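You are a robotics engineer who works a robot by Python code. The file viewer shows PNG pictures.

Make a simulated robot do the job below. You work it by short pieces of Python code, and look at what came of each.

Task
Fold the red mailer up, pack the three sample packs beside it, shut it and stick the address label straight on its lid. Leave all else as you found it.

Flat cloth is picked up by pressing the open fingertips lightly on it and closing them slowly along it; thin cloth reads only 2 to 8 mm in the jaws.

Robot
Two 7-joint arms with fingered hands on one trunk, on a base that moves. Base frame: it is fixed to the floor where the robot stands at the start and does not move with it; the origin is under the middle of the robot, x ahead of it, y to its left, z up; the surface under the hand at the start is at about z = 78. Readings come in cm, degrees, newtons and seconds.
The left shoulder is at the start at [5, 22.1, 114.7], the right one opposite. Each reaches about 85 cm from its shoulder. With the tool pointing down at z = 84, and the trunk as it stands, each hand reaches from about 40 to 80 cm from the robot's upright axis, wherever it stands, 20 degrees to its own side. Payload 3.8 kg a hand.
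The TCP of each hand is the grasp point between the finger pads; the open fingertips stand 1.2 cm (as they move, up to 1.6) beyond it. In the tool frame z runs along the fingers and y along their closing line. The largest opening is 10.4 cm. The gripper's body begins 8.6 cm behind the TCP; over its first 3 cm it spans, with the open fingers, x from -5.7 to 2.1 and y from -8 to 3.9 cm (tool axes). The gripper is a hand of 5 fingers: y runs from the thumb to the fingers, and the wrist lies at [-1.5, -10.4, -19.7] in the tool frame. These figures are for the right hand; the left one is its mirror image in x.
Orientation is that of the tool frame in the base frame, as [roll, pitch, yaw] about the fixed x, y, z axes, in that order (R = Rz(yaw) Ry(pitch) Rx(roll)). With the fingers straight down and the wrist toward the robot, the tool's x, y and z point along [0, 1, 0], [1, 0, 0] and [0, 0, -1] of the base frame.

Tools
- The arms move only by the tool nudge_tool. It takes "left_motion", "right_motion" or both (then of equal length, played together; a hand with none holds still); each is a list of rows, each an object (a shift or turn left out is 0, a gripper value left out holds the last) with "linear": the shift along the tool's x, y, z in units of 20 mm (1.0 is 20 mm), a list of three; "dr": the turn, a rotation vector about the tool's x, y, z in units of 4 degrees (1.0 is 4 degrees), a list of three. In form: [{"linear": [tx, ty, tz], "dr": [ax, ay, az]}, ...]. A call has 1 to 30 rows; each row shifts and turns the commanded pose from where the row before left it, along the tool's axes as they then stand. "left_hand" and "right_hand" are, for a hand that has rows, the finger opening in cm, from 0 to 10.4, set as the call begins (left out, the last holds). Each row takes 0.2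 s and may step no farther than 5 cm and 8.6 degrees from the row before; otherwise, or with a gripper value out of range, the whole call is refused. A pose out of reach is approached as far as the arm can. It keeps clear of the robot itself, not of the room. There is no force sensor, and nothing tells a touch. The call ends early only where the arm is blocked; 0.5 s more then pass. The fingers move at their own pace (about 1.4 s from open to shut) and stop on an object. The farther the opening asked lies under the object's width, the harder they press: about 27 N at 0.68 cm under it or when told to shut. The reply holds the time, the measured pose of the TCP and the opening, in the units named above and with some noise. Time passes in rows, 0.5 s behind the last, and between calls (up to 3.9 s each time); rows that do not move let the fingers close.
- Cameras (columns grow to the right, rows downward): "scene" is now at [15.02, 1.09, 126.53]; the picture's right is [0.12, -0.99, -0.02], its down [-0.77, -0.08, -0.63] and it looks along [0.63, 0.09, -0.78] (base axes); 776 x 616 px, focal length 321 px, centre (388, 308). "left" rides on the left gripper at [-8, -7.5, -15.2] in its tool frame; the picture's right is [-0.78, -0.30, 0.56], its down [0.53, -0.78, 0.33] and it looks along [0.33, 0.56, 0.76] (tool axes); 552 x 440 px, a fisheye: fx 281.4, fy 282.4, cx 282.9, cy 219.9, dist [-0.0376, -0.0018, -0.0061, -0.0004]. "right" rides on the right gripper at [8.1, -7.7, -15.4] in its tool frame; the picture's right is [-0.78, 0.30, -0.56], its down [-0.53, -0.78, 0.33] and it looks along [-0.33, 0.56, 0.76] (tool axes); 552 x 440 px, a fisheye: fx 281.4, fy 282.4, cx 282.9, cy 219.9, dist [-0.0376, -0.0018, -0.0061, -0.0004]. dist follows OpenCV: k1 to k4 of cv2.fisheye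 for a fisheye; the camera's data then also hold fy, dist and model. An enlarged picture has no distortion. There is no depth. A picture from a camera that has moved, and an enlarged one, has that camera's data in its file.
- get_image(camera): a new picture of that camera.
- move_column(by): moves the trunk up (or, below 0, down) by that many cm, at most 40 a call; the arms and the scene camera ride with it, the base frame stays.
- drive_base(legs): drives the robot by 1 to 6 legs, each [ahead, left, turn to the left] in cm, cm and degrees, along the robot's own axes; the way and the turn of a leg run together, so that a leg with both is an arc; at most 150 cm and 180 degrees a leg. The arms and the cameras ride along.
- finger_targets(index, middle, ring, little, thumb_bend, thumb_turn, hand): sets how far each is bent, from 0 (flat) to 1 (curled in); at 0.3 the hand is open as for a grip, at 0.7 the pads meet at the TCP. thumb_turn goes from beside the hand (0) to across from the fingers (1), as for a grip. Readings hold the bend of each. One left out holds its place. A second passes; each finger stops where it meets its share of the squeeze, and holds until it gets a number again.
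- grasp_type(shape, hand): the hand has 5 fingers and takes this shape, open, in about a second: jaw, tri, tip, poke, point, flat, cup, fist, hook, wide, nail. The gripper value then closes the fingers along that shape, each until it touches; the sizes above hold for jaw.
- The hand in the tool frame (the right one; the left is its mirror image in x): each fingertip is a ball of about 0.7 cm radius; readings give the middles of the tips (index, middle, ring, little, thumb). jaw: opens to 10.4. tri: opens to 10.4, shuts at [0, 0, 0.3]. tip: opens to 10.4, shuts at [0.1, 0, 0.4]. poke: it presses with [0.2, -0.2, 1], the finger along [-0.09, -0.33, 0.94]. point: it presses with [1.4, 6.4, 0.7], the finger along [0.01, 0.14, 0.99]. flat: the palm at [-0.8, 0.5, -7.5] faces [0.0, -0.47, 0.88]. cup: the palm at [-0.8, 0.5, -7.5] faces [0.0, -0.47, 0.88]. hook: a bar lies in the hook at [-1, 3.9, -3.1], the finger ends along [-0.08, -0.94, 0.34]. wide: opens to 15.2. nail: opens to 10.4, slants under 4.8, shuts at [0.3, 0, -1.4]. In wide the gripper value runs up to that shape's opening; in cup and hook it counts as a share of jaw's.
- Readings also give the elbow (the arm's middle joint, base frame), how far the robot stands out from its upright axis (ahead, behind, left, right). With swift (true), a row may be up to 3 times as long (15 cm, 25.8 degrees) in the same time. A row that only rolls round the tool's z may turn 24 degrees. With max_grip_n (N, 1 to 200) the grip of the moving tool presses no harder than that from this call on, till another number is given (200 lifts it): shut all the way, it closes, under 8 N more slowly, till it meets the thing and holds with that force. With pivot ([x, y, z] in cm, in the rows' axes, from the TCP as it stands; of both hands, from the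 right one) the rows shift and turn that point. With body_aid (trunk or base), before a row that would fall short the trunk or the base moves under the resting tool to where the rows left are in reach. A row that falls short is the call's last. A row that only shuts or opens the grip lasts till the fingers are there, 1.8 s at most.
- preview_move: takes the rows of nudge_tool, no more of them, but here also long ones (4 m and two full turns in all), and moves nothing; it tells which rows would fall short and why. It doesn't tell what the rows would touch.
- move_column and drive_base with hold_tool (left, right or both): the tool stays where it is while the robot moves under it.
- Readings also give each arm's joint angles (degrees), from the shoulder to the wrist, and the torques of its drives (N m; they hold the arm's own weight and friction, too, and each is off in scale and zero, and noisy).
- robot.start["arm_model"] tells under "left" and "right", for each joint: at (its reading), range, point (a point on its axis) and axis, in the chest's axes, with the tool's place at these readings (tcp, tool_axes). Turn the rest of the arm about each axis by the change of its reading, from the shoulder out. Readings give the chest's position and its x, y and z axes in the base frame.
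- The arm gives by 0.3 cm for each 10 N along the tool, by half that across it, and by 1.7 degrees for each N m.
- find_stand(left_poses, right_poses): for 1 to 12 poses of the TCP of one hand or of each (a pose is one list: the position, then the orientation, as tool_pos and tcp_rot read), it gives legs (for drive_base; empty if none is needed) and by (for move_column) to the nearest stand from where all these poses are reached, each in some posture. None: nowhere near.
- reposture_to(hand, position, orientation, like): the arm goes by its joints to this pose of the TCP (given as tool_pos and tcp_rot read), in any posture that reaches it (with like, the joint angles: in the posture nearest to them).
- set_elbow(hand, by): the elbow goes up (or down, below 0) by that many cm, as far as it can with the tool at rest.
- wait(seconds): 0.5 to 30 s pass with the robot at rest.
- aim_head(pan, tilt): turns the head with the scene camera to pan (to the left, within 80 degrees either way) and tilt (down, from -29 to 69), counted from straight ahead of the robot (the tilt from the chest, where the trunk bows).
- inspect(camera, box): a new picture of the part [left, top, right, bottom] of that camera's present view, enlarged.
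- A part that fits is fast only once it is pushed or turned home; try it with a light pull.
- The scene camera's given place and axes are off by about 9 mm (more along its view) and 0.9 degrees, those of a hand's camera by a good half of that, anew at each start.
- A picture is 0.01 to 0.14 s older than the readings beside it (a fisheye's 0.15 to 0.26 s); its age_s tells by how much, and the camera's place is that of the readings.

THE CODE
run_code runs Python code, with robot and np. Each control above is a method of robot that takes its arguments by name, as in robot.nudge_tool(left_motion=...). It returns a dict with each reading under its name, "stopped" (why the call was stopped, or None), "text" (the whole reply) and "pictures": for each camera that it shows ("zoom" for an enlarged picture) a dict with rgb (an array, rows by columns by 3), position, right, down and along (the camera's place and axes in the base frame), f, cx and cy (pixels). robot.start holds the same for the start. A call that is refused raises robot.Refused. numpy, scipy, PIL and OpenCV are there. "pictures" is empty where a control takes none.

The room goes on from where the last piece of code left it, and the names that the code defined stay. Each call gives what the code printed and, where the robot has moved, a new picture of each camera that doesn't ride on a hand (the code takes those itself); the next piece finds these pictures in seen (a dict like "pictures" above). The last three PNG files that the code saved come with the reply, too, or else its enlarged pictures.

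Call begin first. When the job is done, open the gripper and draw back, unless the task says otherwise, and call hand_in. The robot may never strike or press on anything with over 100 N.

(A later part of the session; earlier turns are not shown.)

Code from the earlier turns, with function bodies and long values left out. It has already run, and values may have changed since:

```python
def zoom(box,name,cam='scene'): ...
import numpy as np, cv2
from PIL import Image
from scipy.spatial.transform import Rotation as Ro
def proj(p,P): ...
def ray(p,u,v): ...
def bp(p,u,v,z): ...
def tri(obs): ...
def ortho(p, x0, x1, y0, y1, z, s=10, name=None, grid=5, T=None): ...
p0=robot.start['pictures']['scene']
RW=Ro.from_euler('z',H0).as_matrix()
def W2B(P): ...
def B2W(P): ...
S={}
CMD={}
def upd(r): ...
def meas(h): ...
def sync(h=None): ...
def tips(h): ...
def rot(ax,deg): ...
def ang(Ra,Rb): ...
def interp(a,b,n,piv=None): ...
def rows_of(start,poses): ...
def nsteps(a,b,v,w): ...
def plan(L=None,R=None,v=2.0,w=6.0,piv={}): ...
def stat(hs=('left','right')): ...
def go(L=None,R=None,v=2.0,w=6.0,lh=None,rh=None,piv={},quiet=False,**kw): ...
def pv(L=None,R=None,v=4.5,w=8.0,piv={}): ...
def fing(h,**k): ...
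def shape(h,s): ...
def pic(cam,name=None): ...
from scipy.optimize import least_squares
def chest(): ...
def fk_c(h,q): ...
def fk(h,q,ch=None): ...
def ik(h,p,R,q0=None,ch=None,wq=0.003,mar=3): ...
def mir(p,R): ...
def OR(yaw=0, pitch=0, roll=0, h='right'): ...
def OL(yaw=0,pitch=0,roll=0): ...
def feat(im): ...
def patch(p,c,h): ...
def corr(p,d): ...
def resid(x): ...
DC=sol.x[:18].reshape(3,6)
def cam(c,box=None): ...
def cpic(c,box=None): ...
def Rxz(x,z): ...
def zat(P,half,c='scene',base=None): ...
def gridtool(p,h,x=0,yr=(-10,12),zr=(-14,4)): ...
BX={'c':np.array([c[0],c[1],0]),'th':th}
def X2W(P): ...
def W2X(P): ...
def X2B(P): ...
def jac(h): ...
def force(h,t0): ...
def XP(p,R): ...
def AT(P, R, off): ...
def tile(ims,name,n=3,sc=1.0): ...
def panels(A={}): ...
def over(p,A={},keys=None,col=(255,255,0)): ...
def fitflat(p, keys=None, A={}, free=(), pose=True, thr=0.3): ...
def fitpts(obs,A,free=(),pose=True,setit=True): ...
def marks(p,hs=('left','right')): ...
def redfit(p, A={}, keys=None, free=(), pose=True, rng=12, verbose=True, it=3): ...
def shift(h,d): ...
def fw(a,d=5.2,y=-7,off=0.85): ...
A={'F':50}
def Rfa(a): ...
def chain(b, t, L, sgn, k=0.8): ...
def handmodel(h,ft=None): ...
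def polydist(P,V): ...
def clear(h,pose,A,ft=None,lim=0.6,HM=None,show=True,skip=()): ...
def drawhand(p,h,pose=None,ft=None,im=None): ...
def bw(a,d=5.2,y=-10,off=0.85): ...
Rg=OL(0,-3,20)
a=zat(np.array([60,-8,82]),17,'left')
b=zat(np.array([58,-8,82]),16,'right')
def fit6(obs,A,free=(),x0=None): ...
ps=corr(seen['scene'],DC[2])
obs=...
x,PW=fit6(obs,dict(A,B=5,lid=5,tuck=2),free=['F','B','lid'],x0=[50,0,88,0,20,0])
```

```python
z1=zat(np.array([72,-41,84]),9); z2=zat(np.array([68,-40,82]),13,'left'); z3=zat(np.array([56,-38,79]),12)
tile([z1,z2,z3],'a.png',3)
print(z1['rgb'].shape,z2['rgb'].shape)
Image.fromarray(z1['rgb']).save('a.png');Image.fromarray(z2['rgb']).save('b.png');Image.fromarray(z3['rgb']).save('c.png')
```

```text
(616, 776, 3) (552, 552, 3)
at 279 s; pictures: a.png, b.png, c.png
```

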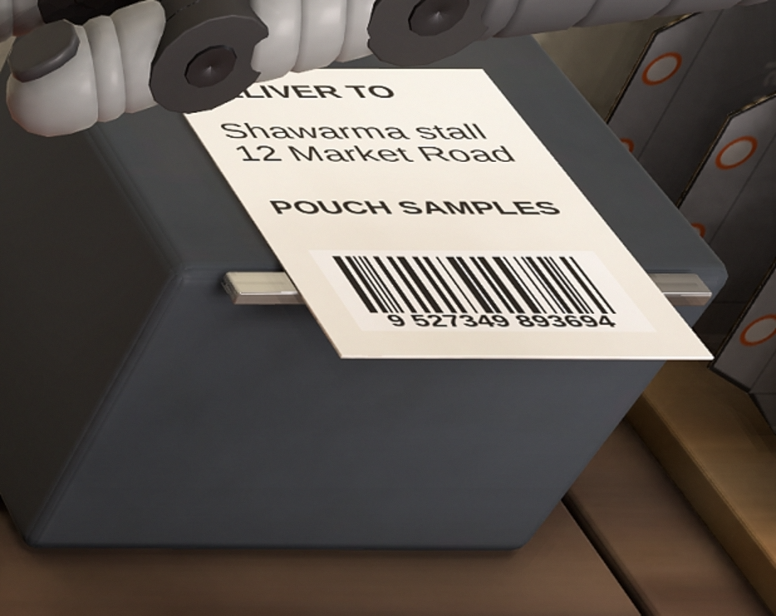

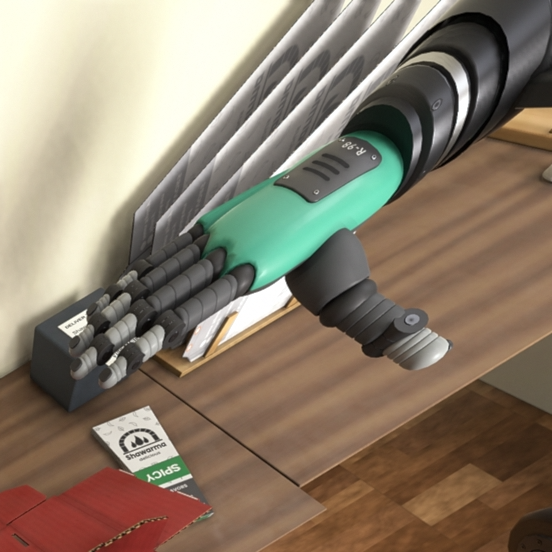

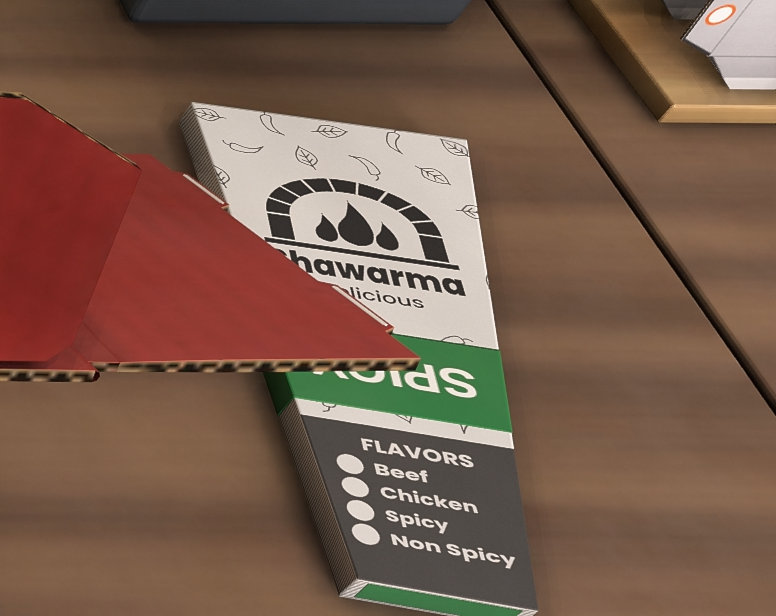

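```python
pAc=corr(p0,DC[2])
print('label FL',B2W(tri([(z1,341,357),(pAc,507,277)])[0]),'FR',B2W(tri([(z1,713,358),(pAc,554,290)])[0]))
b1=B2W(bp(z1,28,548,77.9)); b2=B2W(bp(z1,520,548,77.9)); print('disp',b1,b2)
for uv in [(175,270),(725,268)]:
    d=ray(z1,*uv)@RW; o=B2W(z1['position']); print(o+d*(b1[0]-o[0])/d[0])
print('pack',[B2W(bp(z3,*uv,79.1)).round(1) for uv in [(192,102),(468,141),(537,608),(358,579)]],[B2W(bp(z3,*uv,77.9)).round(1) for uv in [(179,121),(340,596)]])
BOXES={'disp':([71.5,-47.5,77],[85,-34.8,87]),'label':([68.5,-44.5,85.5],[80,-37,87.3]),'spicy':([45,-44,77],[67,-33,79.2]),'beef':([42,29,77],[63,39,79.2]),'chick':([64,29.5,77],[86,39.5,79.2]),'wall':([85.5,-100,0],[99,100,200])}
src=open('lib4.py').read().replace("    if show: print(out)","""    for k,(lo,hi) in BOXES.items():
        d=np.linalg.norm(np.maximum(np.maximum(lo-Pw,Pw-hi),0),axis=1)-r; i=np.argmin(d)
        if d[i]<2: out[k]=(str(nm[i]),round(float(d[i]),1))
    if show: print(out)""")
open('lib4.py','w').write(src); exec(src)
RT=np.array(S['right_fingertips']); IX=RT[0]
BX['c']=np.array([49.3,0.2,0]); BX['th']=-0.3
Rb=OR(97,22)
for P in [[58,-21,80.2],[58,-10.5,80.2],[60.5,-10.5,80.2]]:
    ps_=(np.array(P)-Rb@IX,Rb); print(P,clear('right',ps_,{},show=False,skip=list(panels()),lim=2))
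    nm,Q,rr=handmodel('right'); Q=ps_[0]+Q@Rb.T
    print({k:(str(nm[np.argmin(polydist(Q,V)-rr)]),round(float((polydist(Q,V)-rr).min()),1)) for k,V in PW.items() if (polydist(Q,V)-rr).min()<1})
    print((ps_[0]+RT@Rb.T).round(1).tolist())
pv(R=[(np.array([58,-21,88])-Rb@IX,Rb),(np.array([58,-21,80.2])-Rb@IX,Rb),(np.array([60.5,-10.5,80.2])-Rb@IX,Rb)])
```

```text
label FL [ 67.36 -37.01  85.82] FR [ 67.45 -44.81  85.71]
disp [ 71.55 -35.54  77.9 ] [ 71.48 -47.47  77.9 ]
[ 71.55 -35.34  85.33]
[ 71.55 -47.35  85.31]
pack [array([ 65.7, -35.2,  79.1]), array([ 63.7, -43.8,  79.1]), array([ 45.1, -37.3,  79.1]), array([ 46.1, -32.8,  79.1])] [array([ 66.1, -35.4,  77.9]), array([ 46.3, -33.1,  77.9])]
[58, -21, 80.2] {'table': ('middle3', 1.5), 'label': ('wrist', -0.1), 'spicy': ('thumb3', 0.3)}
{}
[[58.0, -21.0, 80.2], [60.1, -19.5, 80.1], [62.3, -20.2, 80.3], [64.7, -22.4, 80.5], [50.5, -37.7, 80.3]]
[58, -10.5, 80.2] {'table': ('middle3', 1.5), 'label': ('wrist', 0.3)}
{'B': ('middle1', 0.4), 'eBR': ('middle1', -0.1), 'lid': ('ring2', 0.8), 'wR': ('little1', -0.7)}
[[58.0, -10.5, 80.2], [60.1, -9.0, 80.1], [62.3, -9.7, 80.3], [64.7, -11.9, 80.5], [50.5, -27.2, 80.3]]
[60.5, -10.5, 80.2] {'table': ('middle3', 1.5), 'disp': ('wrist', 0.4), 'label': ('wrist', -1.8)}
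{'B': ('index1', 0.9), 'eBR': ('index1', 0.1), 'lid': ('ring2', 0.1), 'wR': ('ring1', -0.9)}
[[60.5, -10.5, 80.2], [62.6, -9.0, 80.1], [64.8, -9.7, 80.3], [67.2, -11.9, 80.5], [53.0, -27.2, 80.3]]
every row is in reach
right fingertips at the last pose, as now bent (base frame): [[58.9, 11.9, 80.3], [61.3, 12.6, 80.1], [63.3, 11.3, 80.3], [64.8, 8.5, 80.5], [46.7, -1.9, 80.3]]
at 279 s; pictures: scene
```

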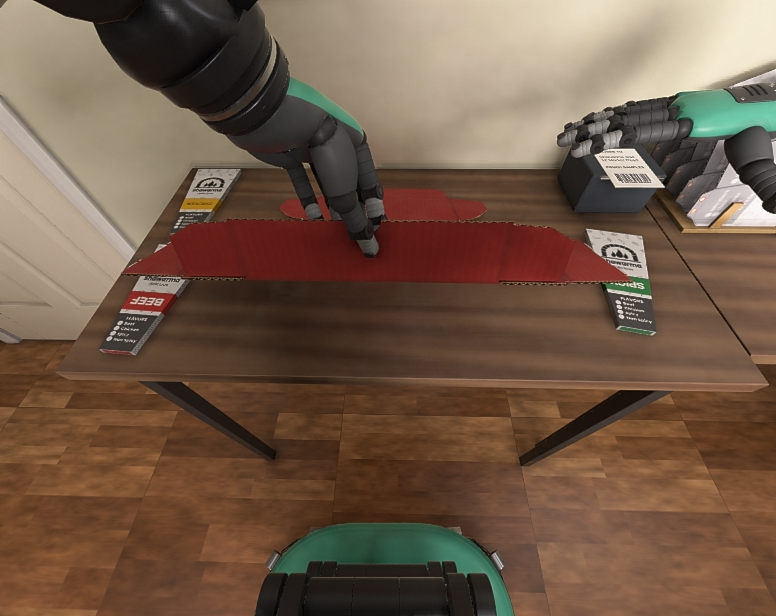

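```python
BOXES['label']=([67.3,-45,85.3],[80,-36.9,86.2]); BOXES['disp']=([71.4,-47.6,77],[85,-35.2,85.8])
go(L=shift('left',[-2,1.0,1.0]),v=0.7,quiet=True)
PW={k:V+[-2,1,0.5] for k,V in PW.items()}
fing('right',thumb_turn=0.3); upd(robot.wait(seconds=1.5)); RT=np.array(S['right_fingertips']); IX=RT[0]; print(RT)
Rb=OR(91,12)
for P in [[56,-20,81.5],[56,-10,81.2],[58,-10,80.4]]:
    ps_=(np.array(P)-Rb@IX,Rb); print(P,clear('right',ps_,{},show=False,skip=list(panels()),lim=2))
    nm,Q,rr=handmodel('right'); Q=ps_[0]+Q@Rb.T
    print({k:(str(nm[np.argmin(polydist(Q,V)-rr)]),round(float((polydist(Q,V)-rr).min()),1)) for k,V in PW.items() if (polydist(Q,V)-rr).min()<1})
    print((ps_[0]+RT@Rb.T).round(1).tolist())
def WP(P,R,off): return (np.array(P,float)-R@np.asarray(off,float),R)
pv(R=[WP([57,-21,88],Rb,IX),WP([57,-21,81.5],Rb,IX),WP([58,-10,80.4],Rb,IX)])
```

```text
[[ 1.13  9.54 -2.46]
 [-1.15 10.6  -1.92]
 [-3.26  9.81 -2.5 ]
 [-5.32  7.62 -3.6 ]
 [ 9.12 -6.38 -5.18]]
[56, -20, 81.5] {'spicy': ('thumb3', 0.9)}
{}
[[56.0, -20.0, 81.5], [58.3, -18.8, 81.2], [60.4, -19.7, 81.6], [62.5, -22.0, 82.2], [48.3, -36.3, 80.9]]
[56, -10, 81.2] {'table': ('thumb3', 1.9)}
{'B': ('middle1', 0.0), 'eBR': ('index1', -0.9), 'lid': ('ring2', 0.4), 'wR': ('little2', -0.8), 'iR': ('thumb1', 0.7)}
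[[56.0, -10.0, 81.2], [58.3, -8.8, 80.9], [60.4, -9.7, 81.3], [62.5, -12.0, 81.9], [48.3, -26.3, 80.6]]
[58, -10, 80.4] {'table': ('thumb3', 1.1)}
{'B': ('middle1', 0.5), 'eBR': ('index1', -0.6), 'lid': ('ring2', 0.6), 'wR': ('ring1', -0.9)}
[[58.0, -10.0, 80.4], [60.3, -8.8, 80.1], [62.4, -9.7, 80.5], [64.5, -12.0, 81.1], [50.3, -26.3, 79.8]]
every row is in reach
right fingertips at the last pose, as now bent (base frame): [[56.6, 13.1, 80.5], [59.2, 13.5, 80.1], [61.0, 12.0, 80.4], [62.3, 9.2, 81.1], [44.5, -0.2, 79.8]]
at 283 s; pictures: scene
```

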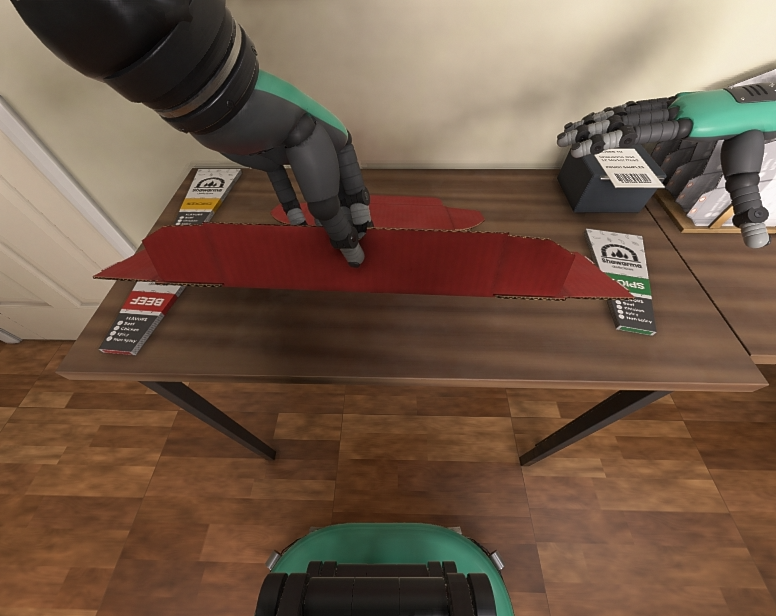

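```python
go(R=[WP([57,-20,88],Rb,IX),WP([57,-20,81.3],Rb,IX)],v=1.5,w=4)
go(R=[WP([57.3,-15,80.7],Rb,IX),WP([58,-10,80.4],Rb,IX)],v=0.8)
a=zat(np.array([58,-12,82]),12,'left'); b=zat(np.array([58,-10,82]),12,'right')
tile([a,b],'a.png')
```

```text
right p [ 58.26 -28.85  77.02] err [-0.02 -0.05  0.11] angerr 0.4 gap 16.64 q [54.2, 39.8, -17.3, 67.4, 92.4, -99.5, -83.0]
right p [ 59.45 -18.85  75.92] err [ 0.16 -0.05 -0.09] angerr 0.3 gap 16.64 q [54.0, 32.5, -23.0, 73.7, 88.6, -91.7, -74.3]
at 288 s; pictures: scene, a.png
```

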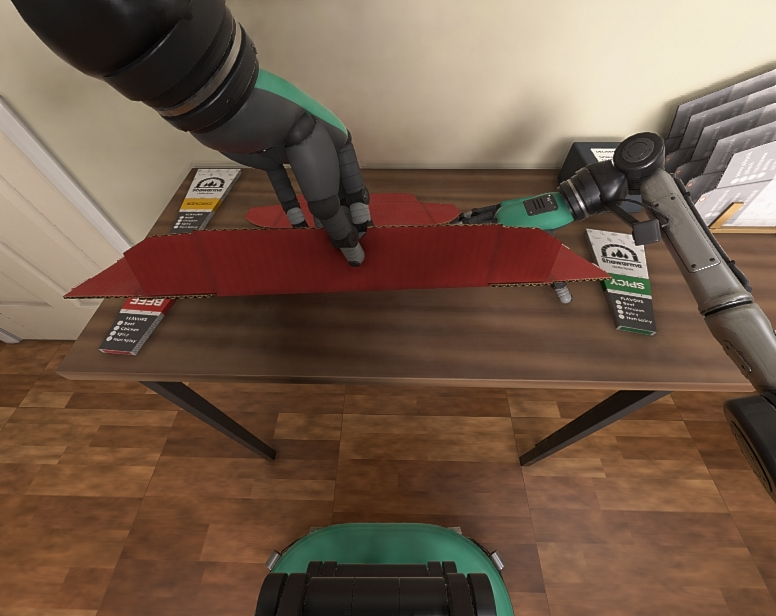

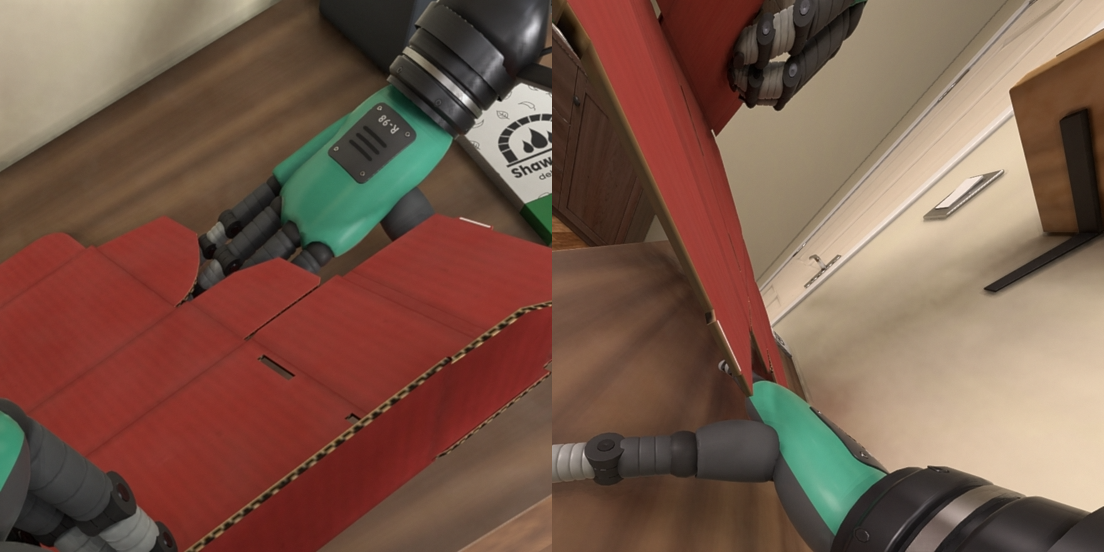

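```python
ps=corr(seen['scene'],DC[2])
obs=[(a,None,[3.45,-12.3,78],277,366),(a,'sR',2,331,280),(a,'iR',2,436,213),(a,'wR',5,164,214),(a,'wR',4,197,233),(a,'tuck',0,86,247),(a,'eBR',3,281,258),(a,'eBR',2,320,277),
     (ps,'iL',1,63,297),(ps,'iR',1,612,278),(ps,'eFL',3,123,251),(ps,'eFR',3,559,237),(ps,'wL',5,249,208)]
x,PW=fit6(obs,dict(A,B=3,lid=4,tuck=2),free=['F','B','lid','eBR'],x0=[48,2,88,0,24,3])
for k in ['base','B','eBR','lid','wR','iR','iL']: print(k,PW[k].round(1).tolist())
print(tips('right'))
```

```text
[47.43  2.13 89.96  3.01 23.88  6.09 86.42  1.63  3.01  0.87] res [-0.18  0.13  0.29 -0.22  0.    0.09 -0.09  0.03 -0.13  0.07 -0.17 -0.06 -0.19 -0.02 -0.04  0.07 -0.2   0.09  0.12 -0.06  0.08 -0.09  0.06  0.18  0.42  0.04
 -0.01 -0.01 -0.01  0.01]
base [[42.7, -11.4, 92.0], [40.5, 14.4, 93.2], [52.2, 15.7, 88.0], [54.4, -10.2, 86.7]]
B [[54.4, -9.8, 86.7], [60.2, -9.2, 84.3], [58.1, 16.0, 85.5], [52.2, 15.3, 88.0]]
eBR [[54.7, -9.8, 86.6], [55.2, -15.4, 86.4], [55.6, -15.7, 86.3], [59.1, -15.4, 84.8], [60.2, -12.7, 84.4], [60.0, -9.2, 84.4]]
lid [[60.1, -8.4, 84.4], [71.9, -7.2, 80.2], [69.9, 16.3, 81.4], [58.1, 15.1, 85.5]]
wR [[60.4, -8.3, 84.3], [60.8, -9.5, 84.1], [61.6, -10.7, 83.8], [63.4, -12.1, 83.2], [65.9, -13.2, 82.3], [70.0, -12.8, 80.8], [71.3, -7.2, 80.5]]
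iR [[43.5, -18.3, 91.5], [44.3, -24.5, 91.1], [55.0, -23.3, 86.3], [54.8, -17.1, 86.5]]
iL [[40.1, 21.3, 93.4], [39.8, 27.6, 93.6], [50.6, 28.7, 88.8], [51.4, 22.5, 88.4]]
[[ 58.21 -10.05  80.33]
 [ 60.47  -8.87  80.02]
 [ 62.59  -9.74  80.42]
 [ 64.52 -12.17  81.09]
 [ 50.42 -26.28  79.65]]
at 288 s; pictures: none, as the robot has not moved
```

```python
def hang(xf,tilt,y=1.0):
    P=panels(dict(A,B=2,lid=3,tuck=1)); Rr=rot('y',tilt); o=np.array([-6.45,0,78])
    Q={k:(V-o)@Rr.T for k,V in P.items()}; zz=78-Q['tuck'][:,2].min()
    return {k:V+[xf,y,zz] for k,V in Q.items()}, np.array([xf,y,zz])+Rr@[0,0,4.3]
nm,Q,rr=handmodel('right')
for tilt in [24,28,32,36]:
  for xf in [42,44]:
    PWn,pin=hang(xf,tilt); ps_=WP([57.5,-9.7,80.2],Rb,IX); Qw=ps_[0]+Q@Rb.T
    print(tilt,xf,pin.round(1),{k:(str(nm[np.argmin(polydist(Qw,V)-rr)]),round(float((polydist(Qw,V)-rr).min()),1)) for k,V in PWn.items() if (polydist(Qw,V)-rr).min()<1})
print(CMD['left'][0])
pv(L=[(np.array([46.0,1,102]),rot('z',-5)@OL(0,-24,20))])
```

```text
24 42 [43.7  1.  95.4] {'B': ('middle1', 0.1), 'eBR': ('palm', -0.5), 'lid': ('middle1', 0.6), 'wR': ('ring1', -0.9)}
24 44 [45.7  1.  95.4] {'B': ('middle1', 0.7), 'eBR': ('palm', -0.9), 'wR': ('little2', -0.6)}
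28 42 [44.   1.  97.7] {'eBR': ('palm', 0.1), 'wR': ('little2', -0.7)}
28 44 [46.   1.  97.7] {'eBR': ('palm', -0.2), 'wR': ('little1', -0.7)}
32 42 [44.3  1.  99.9] {'wR': ('little1', -0.7)}
32 44 [46.3  1.  99.9] {'wR': ('little1', -0.3)}
36 42 [ 44.5   1.  102. ] {'wR': ('little1', -0.9)}
36 44 [ 46.5   1.  102. ] {'wR': ('little1', -0.2)}
[43.   1.  96.5]
every row is in reach
left fingertips at the last pose, as now bent (base frame): [[48.6, 26.4, 101.7], [49.0, 28.1, 101.3], [49.5, 29.7, 101.5], [50.7, 31.0, 101.6], [47.7, 27.6, 102.1]]
at 288 s; pictures: scene
```

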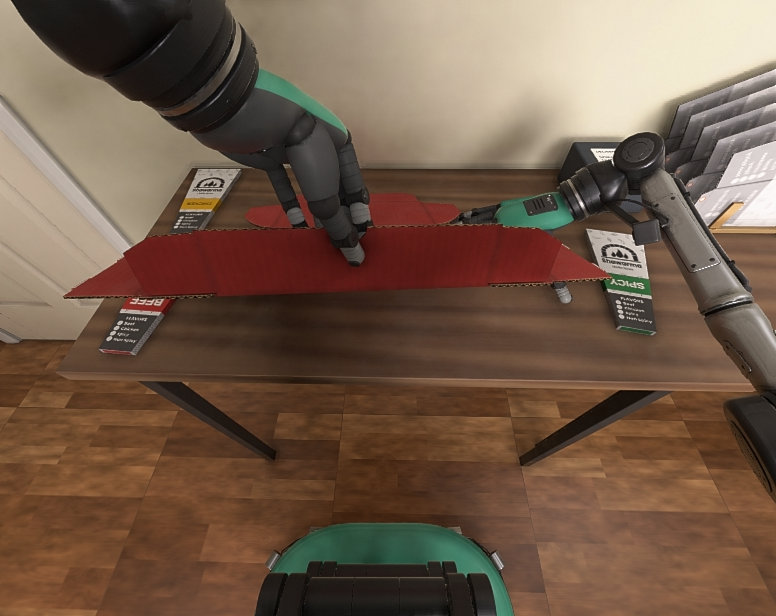

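```python
go(L=[(np.array([47.0,1,101]),rot('z',-5)@OL(0,-23,20)),(np.array([47.0,0.3,101]),rot('z',-11)@OL(0,-23,22))],v=0.7,w=1.5)
a=zat(np.array([58,-12,84]),12,'left'); b=zat(np.array([58,-10,84]),12,'right')
tile([a,b],'a.png')
```

```text
left p [ 46.91   0.22 101.  ] err [-0.09 -0.08  0.  ] angerr 0.3 gap 0.0 q [107.9, 38.1, -66.7, 108.2, 98.2, -87.4, 64.2]
at 292 s; pictures: scene, a.png
```

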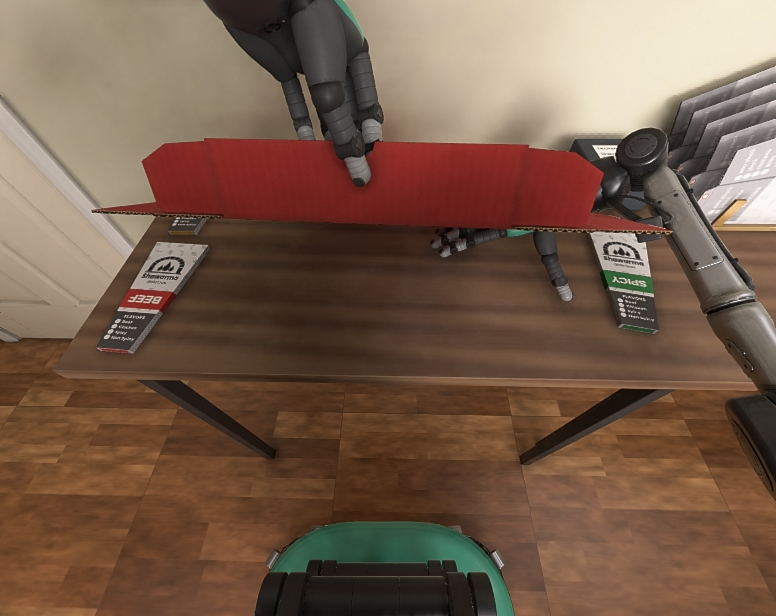

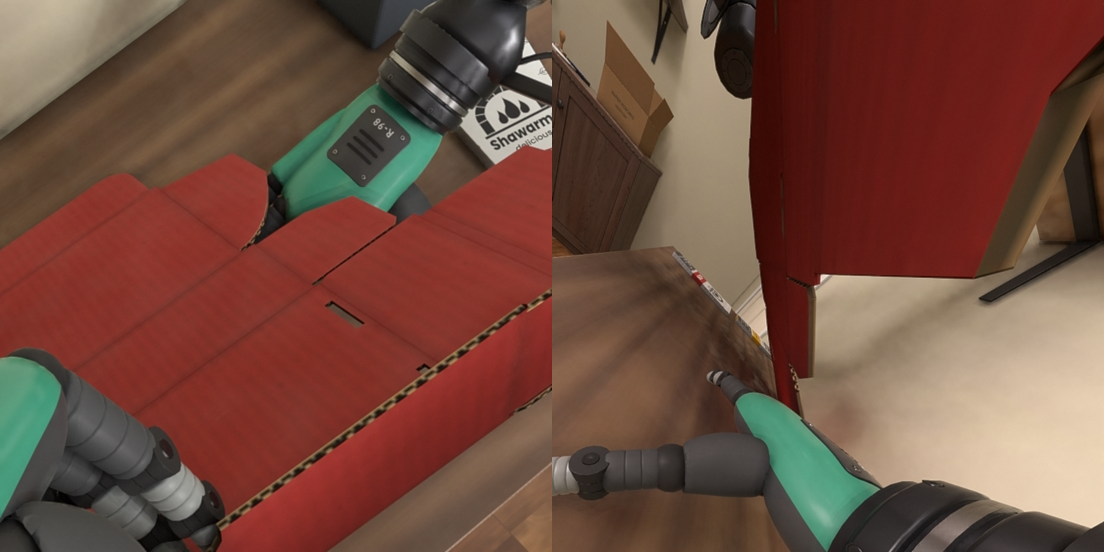

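```python
ps=corr(seen['scene'],DC[2])
obs=[(a,None,[3.45,-12.3,78],344,314),(a,'sR',2,432,207),(a,'iR',2,528,147),(a,'wR',5,234,154),(a,'wR',4,266,171),(a,'tuck',0,150,190),(a,'eBR',3,352,196),(a,'eBR',2,396,217),
     (ps,'iL',1,91,211),(ps,'iR',1,672,233),(ps,'eFL',3,142,162),(ps,'eFR',3,604,174),(ps,'F',1,528,145),(ps,'F',2,205,138)]
x,PW=fit6(obs,dict(A,B=3,lid=4,tuck=2),free=['F','B','lid','eBR'],x0=[48,2,92,0,30,0])
for k in ['base','B','eBR','lid','wR','iR','iL']: print(k,PW[k].round(1).tolist())
Rbx=Ro.from_euler('xyz',x[3:6],degrees=True).as_matrix()
pl,Rl_=meas('left'); print('pinch in blank',Rbx.T@(pl-x[:3]))
```

```text
[50.44  0.18 93.79 -1.3  31.6  -5.78 82.94  1.47  0.18 -0.56] res [-0.   -0.02 -1.02  0.37  0.04 -0.23  0.02 -0.05  0.06  0.03  0.11 -0.04  0.14 -0.06  0.1   0.01  0.    0.07  0.42  0.26  0.06 -0.11 -0.04 -0.04 -0.02 -0.01
 -0.11  0.   -0.04 -0.02 -0.04 -0.01]
base [[43.8, -12.2, 97.4], [46.1, 13.7, 96.9], [57.1, 12.6, 90.2], [54.8, -13.3, 90.7]]
B [[54.8, -13.0, 90.7], [60.3, -13.5, 87.5], [62.5, 11.7, 87.0], [57.0, 12.2, 90.2]]
eBR [[55.1, -13.0, 90.5], [54.6, -18.6, 90.5], [54.9, -19.0, 90.3], [58.1, -19.3, 88.4], [59.6, -17.0, 87.7], [60.1, -13.5, 87.6]]
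lid [[60.3, -12.7, 87.5], [71.1, -13.8, 81.2], [73.2, 9.7, 80.7], [62.4, 10.8, 87.0]]
wR [[60.6, -12.7, 87.3], [60.7, -13.9, 87.2], [61.3, -15.3, 86.8], [62.6, -16.9, 86.0], [64.7, -18.5, 84.8], [68.5, -18.9, 82.6], [70.6, -13.7, 81.5]]
iR [[43.4, -19.1, 97.4], [43.1, -25.4, 97.4], [53.1, -26.4, 91.2], [53.9, -20.2, 90.9]]
iL [[47.0, 20.5, 96.7], [47.8, 26.7, 96.4], [57.8, 25.7, 90.2], [57.5, 19.5, 90.2]]
pinch in blank [-6.77 -0.42  4.29]
at 292 s; pictures: none, as the robot has not moved
```

```python
path=[(np.array([45,0.3,94]),rot('z',-8)@OL(0,-16,21)),(np.array([42.5,0.3,87.5]),rot('z',-7)@OL(0,-8,21)),(np.array([41,0.3,82.6]),rot('z',-7)@OL(0,-4,21))]
pv(L=path)
go(L=path[0],v=0.8,w=1.5); i1=cpic('scene')
go(L=path[1],v=0.8,w=1.5); i2=cpic('scene')
a=zat(np.array([56,-12,84]),12,'left'); b=zat(np.array([56,-10,84]),12,'right')
tile([a,b],'a.png')
```

```text
every row is in reach
left fingertips at the last pose, as now bent (base frame): [[43.8, 27.3, 82.5], [44.2, 29.0, 81.8], [44.6, 30.5, 81.9], [45.6, 32.1, 82.3], [42.8, 28.5, 82.4]]
left p [44.96  0.4  94.1 ] err [-0.04  0.1   0.1 ] angerr 0.4 gap 0.0 q [101.4, 45.1, -70.7, 124.7, 83.5, -79.4, 75.9]
left p [42.53  0.44 87.55] err [0.03 0.14 0.05] angerr 0.2 gap 0.0 q [94.1, 49.7, -78.1, 137.4, 62.5, -73.8, 87.3]
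at 297 s; pictures: scene, a.png
```

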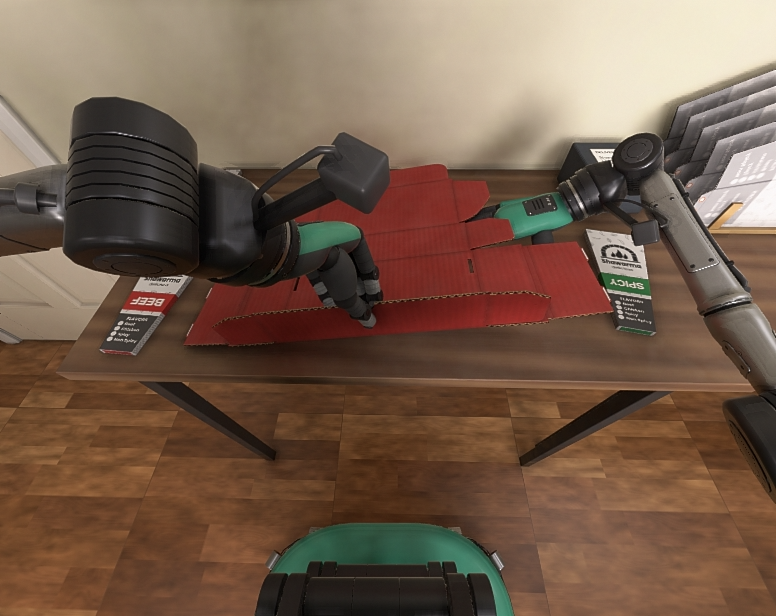

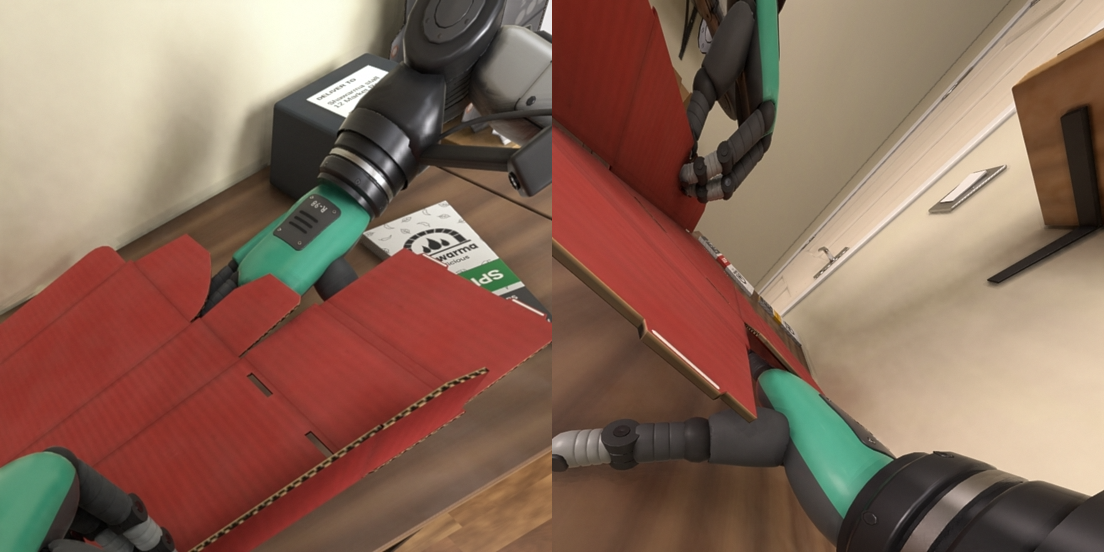

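```python
go(L=(np.array([41.5,0.5,84.5]),rot('z',-8)@OL(0,-5,21)),v=0.6,w=1.5); i1=cpic('scene')
a=zat(np.array([54,-14,82]),12,'left'); b=zat(np.array([54,-14,82]),12,'right')
tile([a,b],'a.png')
```

```text
left p [41.58  0.68 84.53] err [0.08 0.18 0.03] angerr 0.3 gap 0.0 q [89.7, 51.6, -81.8, 141.4, 51.3, -71.8, 90.7]
at 298 s; pictures: scene, a.png
```

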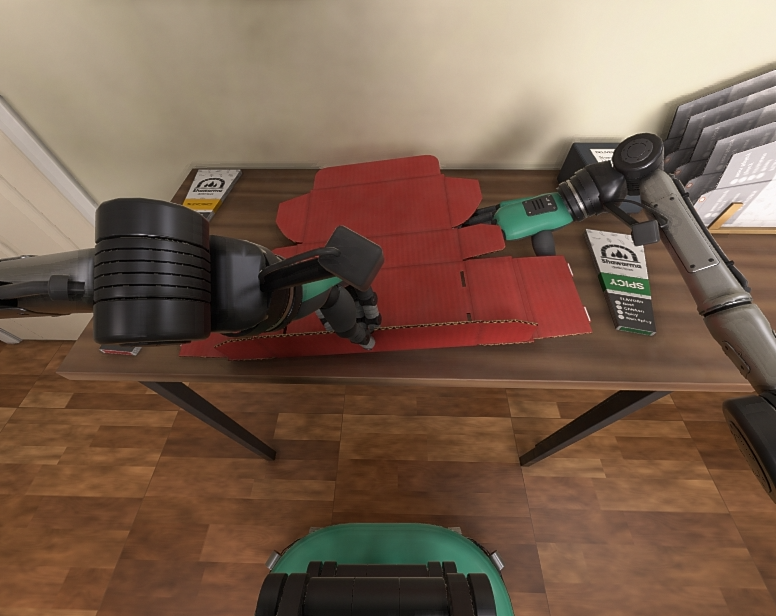

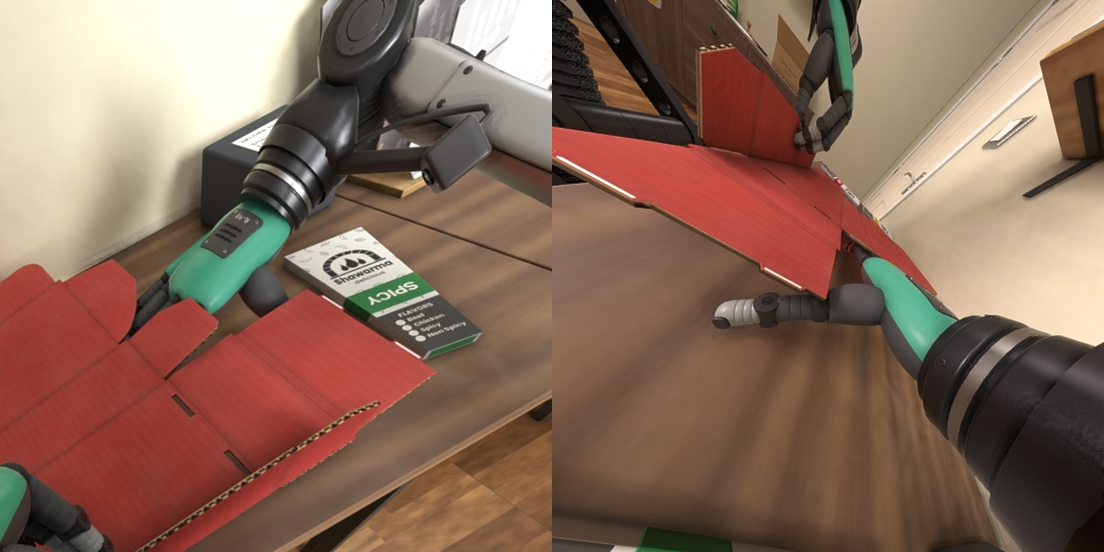

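```python
go(L=(np.array([41.2,0.3,82.5]),rot('z',-9)@OL(0,-5,21)),v=0.5,w=1.5)
a=zat(np.array([54,-12,82]),12,'left'); b=zat(np.array([54,-14,82]),9,'right'); ps=zat(np.array([56,-2,80]),24)
Image.fromarray(ps['rgb']).save('b.png')
tile([a,b],'a.png')
```

```text
left p [41.13  0.44 82.58] err [-0.07  0.14  0.08] angerr 0.7 gap 0.0 q [88.8, 51.4, -85.0, 141.2, 47.7, -70.1, 90.8]
at 300 s; pictures: scene, b.png, a.png
```

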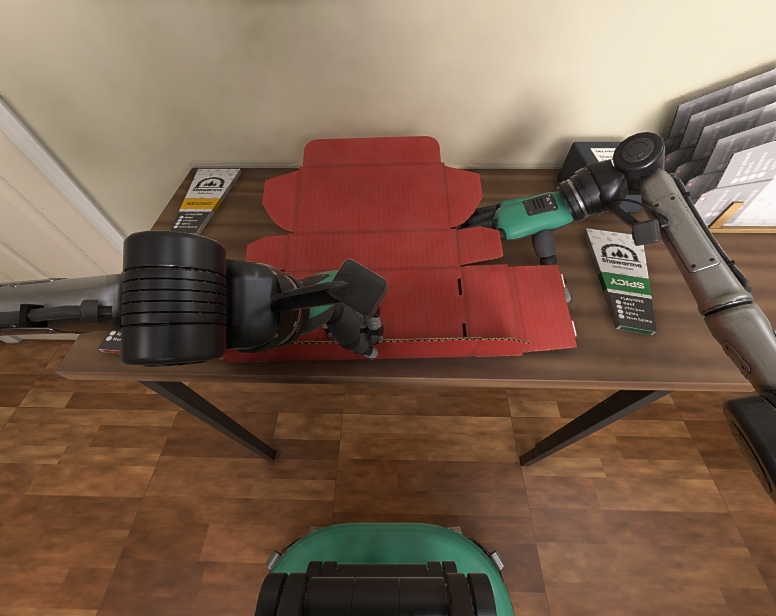

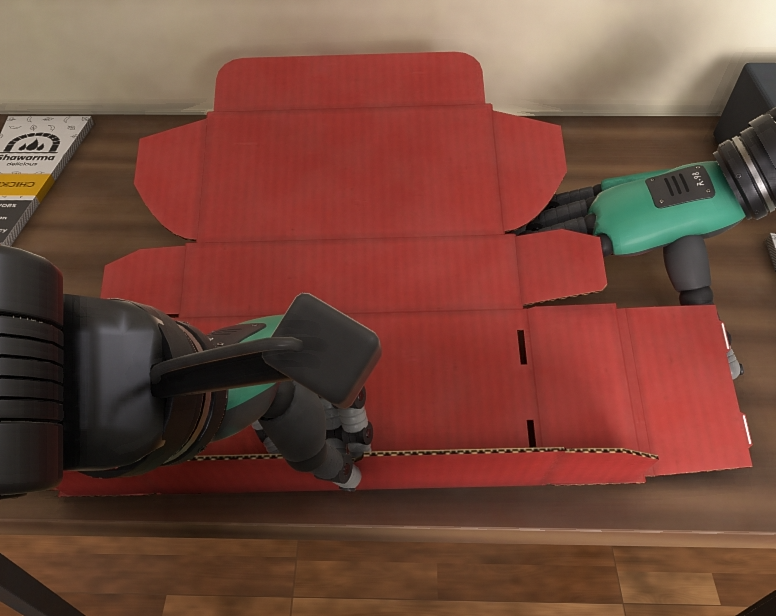

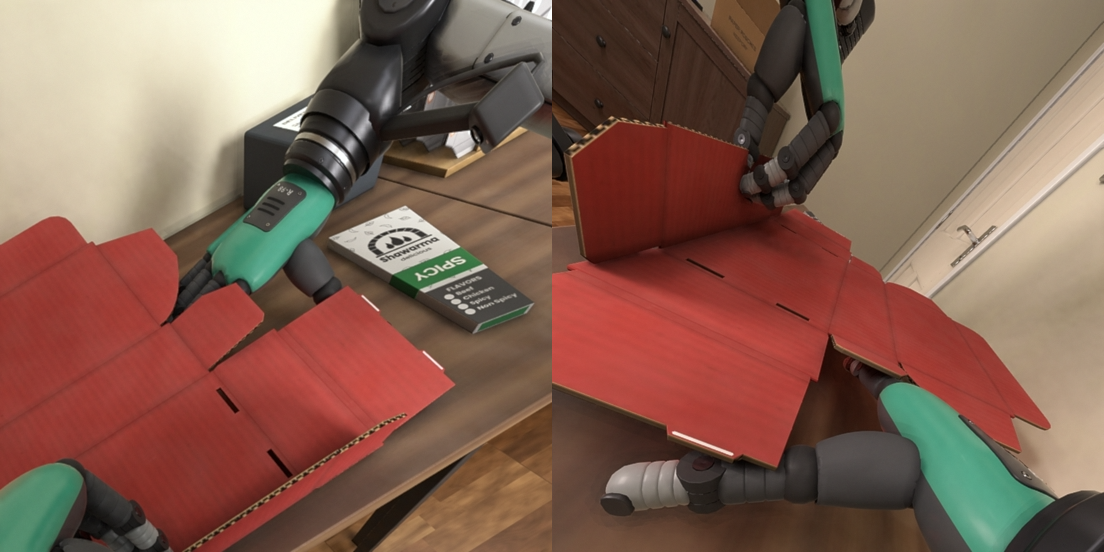

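```python
obs=[(a,None,[3.45,-12.3,78],228,401),(a,None,[-3.45,-12.3,78],279,463),(a,'iR',2,347,287),(a,'iR',1,455,383),(a,'wR',5,152,229),(a,'eBR',3,238,283),(a,'eBR',2,263,312),
     (ps,None,[3.45,-12.3,78],522,347),(ps,'iR',1,752,467),(ps,'iR',2,714,305),(ps,'wL',5,141,139),(ps,'wR',5,561,125),(ps,'eBL',3,105,264),(ps,'eFR',3,659,459),(ps,'tuck',0,485,103),(ps,'tuck',7,214,111)]
x,PW=fit6(obs,dict(A,B=0,lid=0,tuck=0),free=['F','B','lid','eBR'],x0=[48,2,80,0,-15,0])
for k in ['base','B','eBR','lid','wR','iR','iL']: print(k,PW[k].round(1).tolist())
print(tips('right'))
```

```text
[ 47.62   0.91  80.61  -1.16 -13.48   0.87  92.06  -1.04   3.35  12.92] res [-0.18 -0.5   0.09 -0.22 -0.11  0.05  0.05  0.25 -0.19 -0.5  -0.24  0.06  0.1  -0.03 -0.01 -0.2  -0.07  0.2  -0.1   0.33  0.04  0.07 -0.08  0.24 -0.08  0.04
  0.21 -0.04  0.04  0.2   0.07  0.2   0.05 -0.01  0.03  0.13]
base [[41.5, -12.2, 79.4], [41.2, 13.8, 78.9], [53.8, 14.0, 81.9], [54.0, -12.0, 82.4]]
B [[54.0, -11.6, 82.4], [60.3, -11.6, 83.7], [60.0, 13.7, 83.2], [53.8, 13.6, 81.9]]
eBR [[54.4, -11.6, 82.4], [54.2, -17.1, 83.8], [54.5, -17.5, 84.0], [58.2, -17.4, 84.8], [59.7, -15.0, 84.5], [60.0, -11.6, 83.7]]
lid [[60.2, -10.7, 83.7], [72.3, -10.5, 87.1], [72.0, 13.1, 86.7], [60.0, 12.9, 83.3]]
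wR [[60.5, -10.7, 83.8], [60.8, -11.9, 83.9], [61.5, -13.2, 84.1], [63.2, -14.7, 84.6], [65.7, -16.0, 85.3], [69.9, -15.9, 86.5], [71.7, -10.5, 87.0]]
iR [[41.8, -19.1, 79.6], [42.2, -25.3, 79.8], [53.6, -25.1, 82.5], [53.9, -18.9, 82.4]]
iL [[41.4, 20.7, 78.8], [41.6, 27.0, 78.7], [53.1, 27.1, 81.5], [53.4, 20.9, 81.7]]
[[ 58.17  -9.92  80.56]
 [ 60.47  -8.87  80.06]
 [ 62.59  -9.73  80.46]
 [ 64.66 -12.16  81.21]
 [ 50.42 -26.32  79.62]]
at 300 s; pictures: none, as the robot has not moved
```

```python
go(L=shift('left',[0,0,-0.7]),v=0.4,quiet=True)
go(L=CMD['left'],lh=3.5,max_grip_n=200,quiet=True); upd(robot.wait(seconds=0.5))
BX['c']=np.array([47.75,0.9,0]); BX['th']=0.8
Rh=OL(75,0,-18)
go(L=shift('left',[0,0,7]),v=1.5,quiet=True)
go(L=XP([1,1,88],Rh),lh=9,v=2,w=8); upd(robot.wait(seconds=0.5))
print(W2X(tips('left')))
for a_ in [80,90,100,110]: print(a_,clear('left',XP([1,1,79.5],Rh),dict(A,B=a_),show=False,skip=['base']))
ps=zat(np.array([56,-2,80]),24); Image.fromarray(over(ps,A,['base','iL','iR'])).save('b.png')
```

```text
left p [48.78  2.03 88.03] err [0.05 0.12 0.03] angerr 0.2 gap 9.03 q [101.2, 48.9, -83.5, 127.3, 70.9, -58.6, 2.8]
[[ 1.96 -3.95 87.41]
 [ 3.61 -3.59 87.92]
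 [ 4.96 -3.11 88.87]
 [ 5.94 -3.01 90.88]
 [-0.21  6.2  87.69]]
80 {'B': ('little3', 0.5), 'table': ('index3', 0.3)}
90 {'B': ('little3', -0.3), 'lid': ('little2', 0.3), 'table': ('index3', 0.3)}
100 {'B': ('little2', -0.9), 'lid': ('little2', -0.7), 'table': ('index3', 0.3)}
110 {'B': ('ring2', -0.6), 'lid': ('palm', -1.5), 'tuck': ('wrist', -0.5), 'table': ('index3', 0.3)}
at 308 s; pictures: scene, b.png
```

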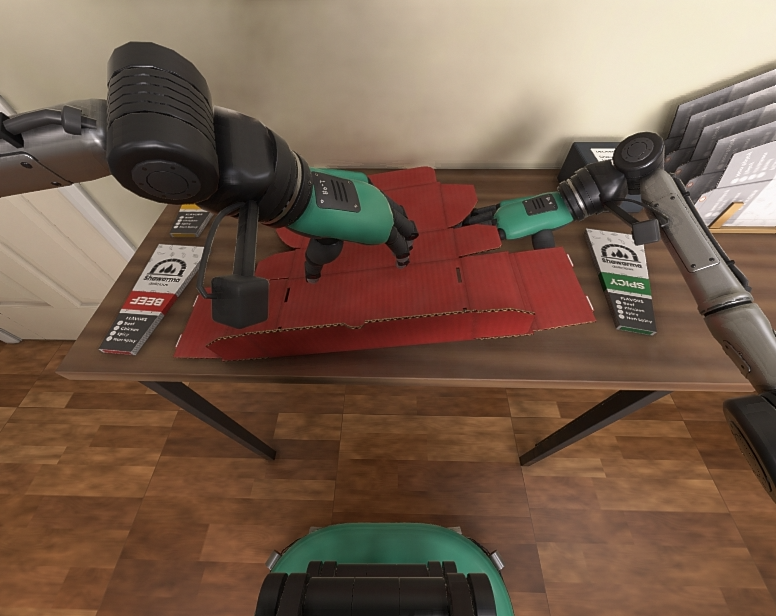

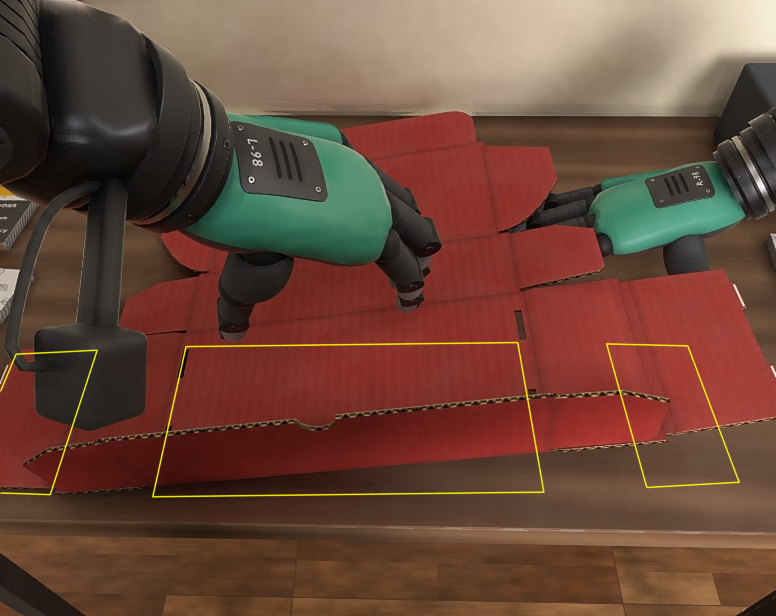

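```python
go(L=XP([0,0.5,84],Rh),v=1,quiet=True); tl=np.array(S['left_joint torques']); tr=np.array(S['right_joint torques'])
ims=[]
for z in [81.5,79.6,78.3]:
    go(L=XP([0,0.5,z],Rh),v=0.5,quiet=True); print(z,force('left',tl),force('right',tr),tips('right')[0])
    ims.append(over(zat(np.array([52,-8,80]),18),A,['base','iL','iR']))
ims.append(zat(np.array([56,-12,81]),8,'right'))
tile(ims,'a.png',2,0.9)
```

```text
81.5 [ 1.11 -2.55  0.95] [ 0.41 -0.67 -1.16] [58.16 -9.98 80.05]
79.6 [ 0.42 -2.5  12.18] [ 2.38 -3.35 -7.47] [ 58.13 -10.29  79.53]
78.3 [ 1.19 -2.6  25.22] [  4.41  -6.26 -15.79] [ 58.   -10.2   79.52]
at 313 s; pictures: scene, a.png
```

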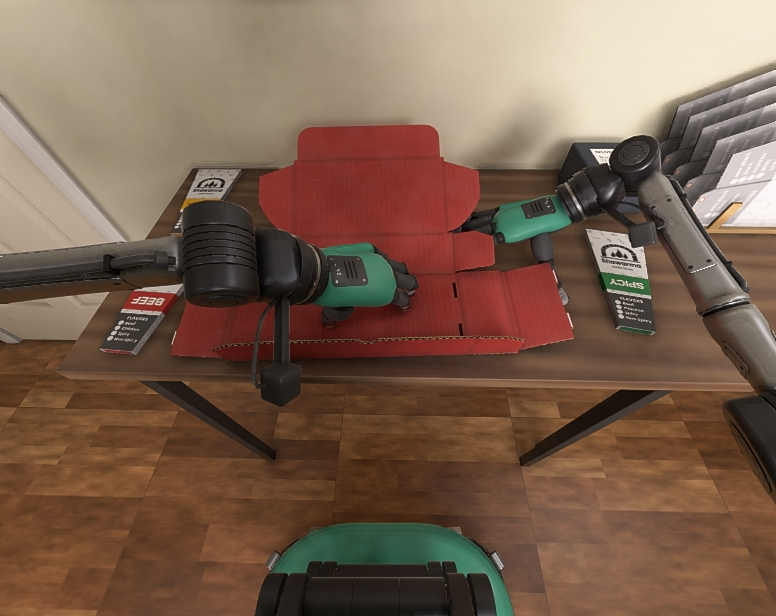

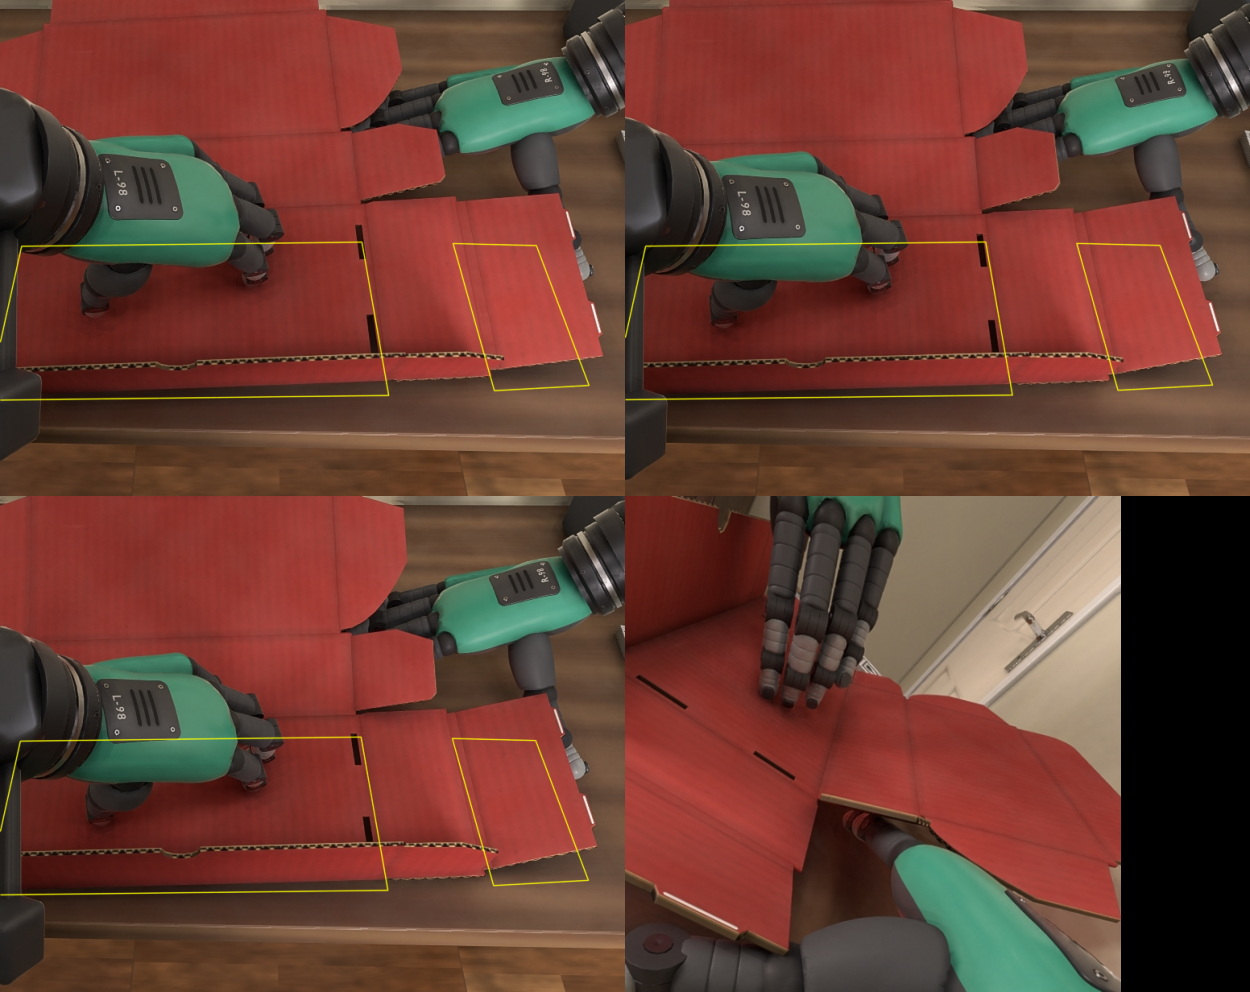

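```python
go(L=XP([0,0.5,83.5],Rh),v=0.8,quiet=True)
go(R=WP([59.5,-9.3,80.6],Rb,IX),v=0.5,quiet=True)
a=zat(np.array([56,-12,81]),9,'right'); ps=zat(np.array([56,-6,80]),20)
Image.fromarray(ps['rgb']).save('b.png'); Image.fromarray(a['rgb']).save('a.png'); print(tips('right'),tips('left'))
```

```text
[[ 59.54  -9.16  80.71]
 [ 61.82  -7.99  80.44]
 [ 64.11  -8.94  80.96]
 [ 66.18 -11.46  81.23]
 [ 51.78 -25.42  79.81]] [[48.71 -3.5  83.04]
 [50.34 -3.   83.4 ]
 [51.68 -2.5  84.35]
 [52.65 -2.4  86.37]
 [46.35  6.81 83.23]]
at 317 s; pictures: scene, b.png, a.png
```

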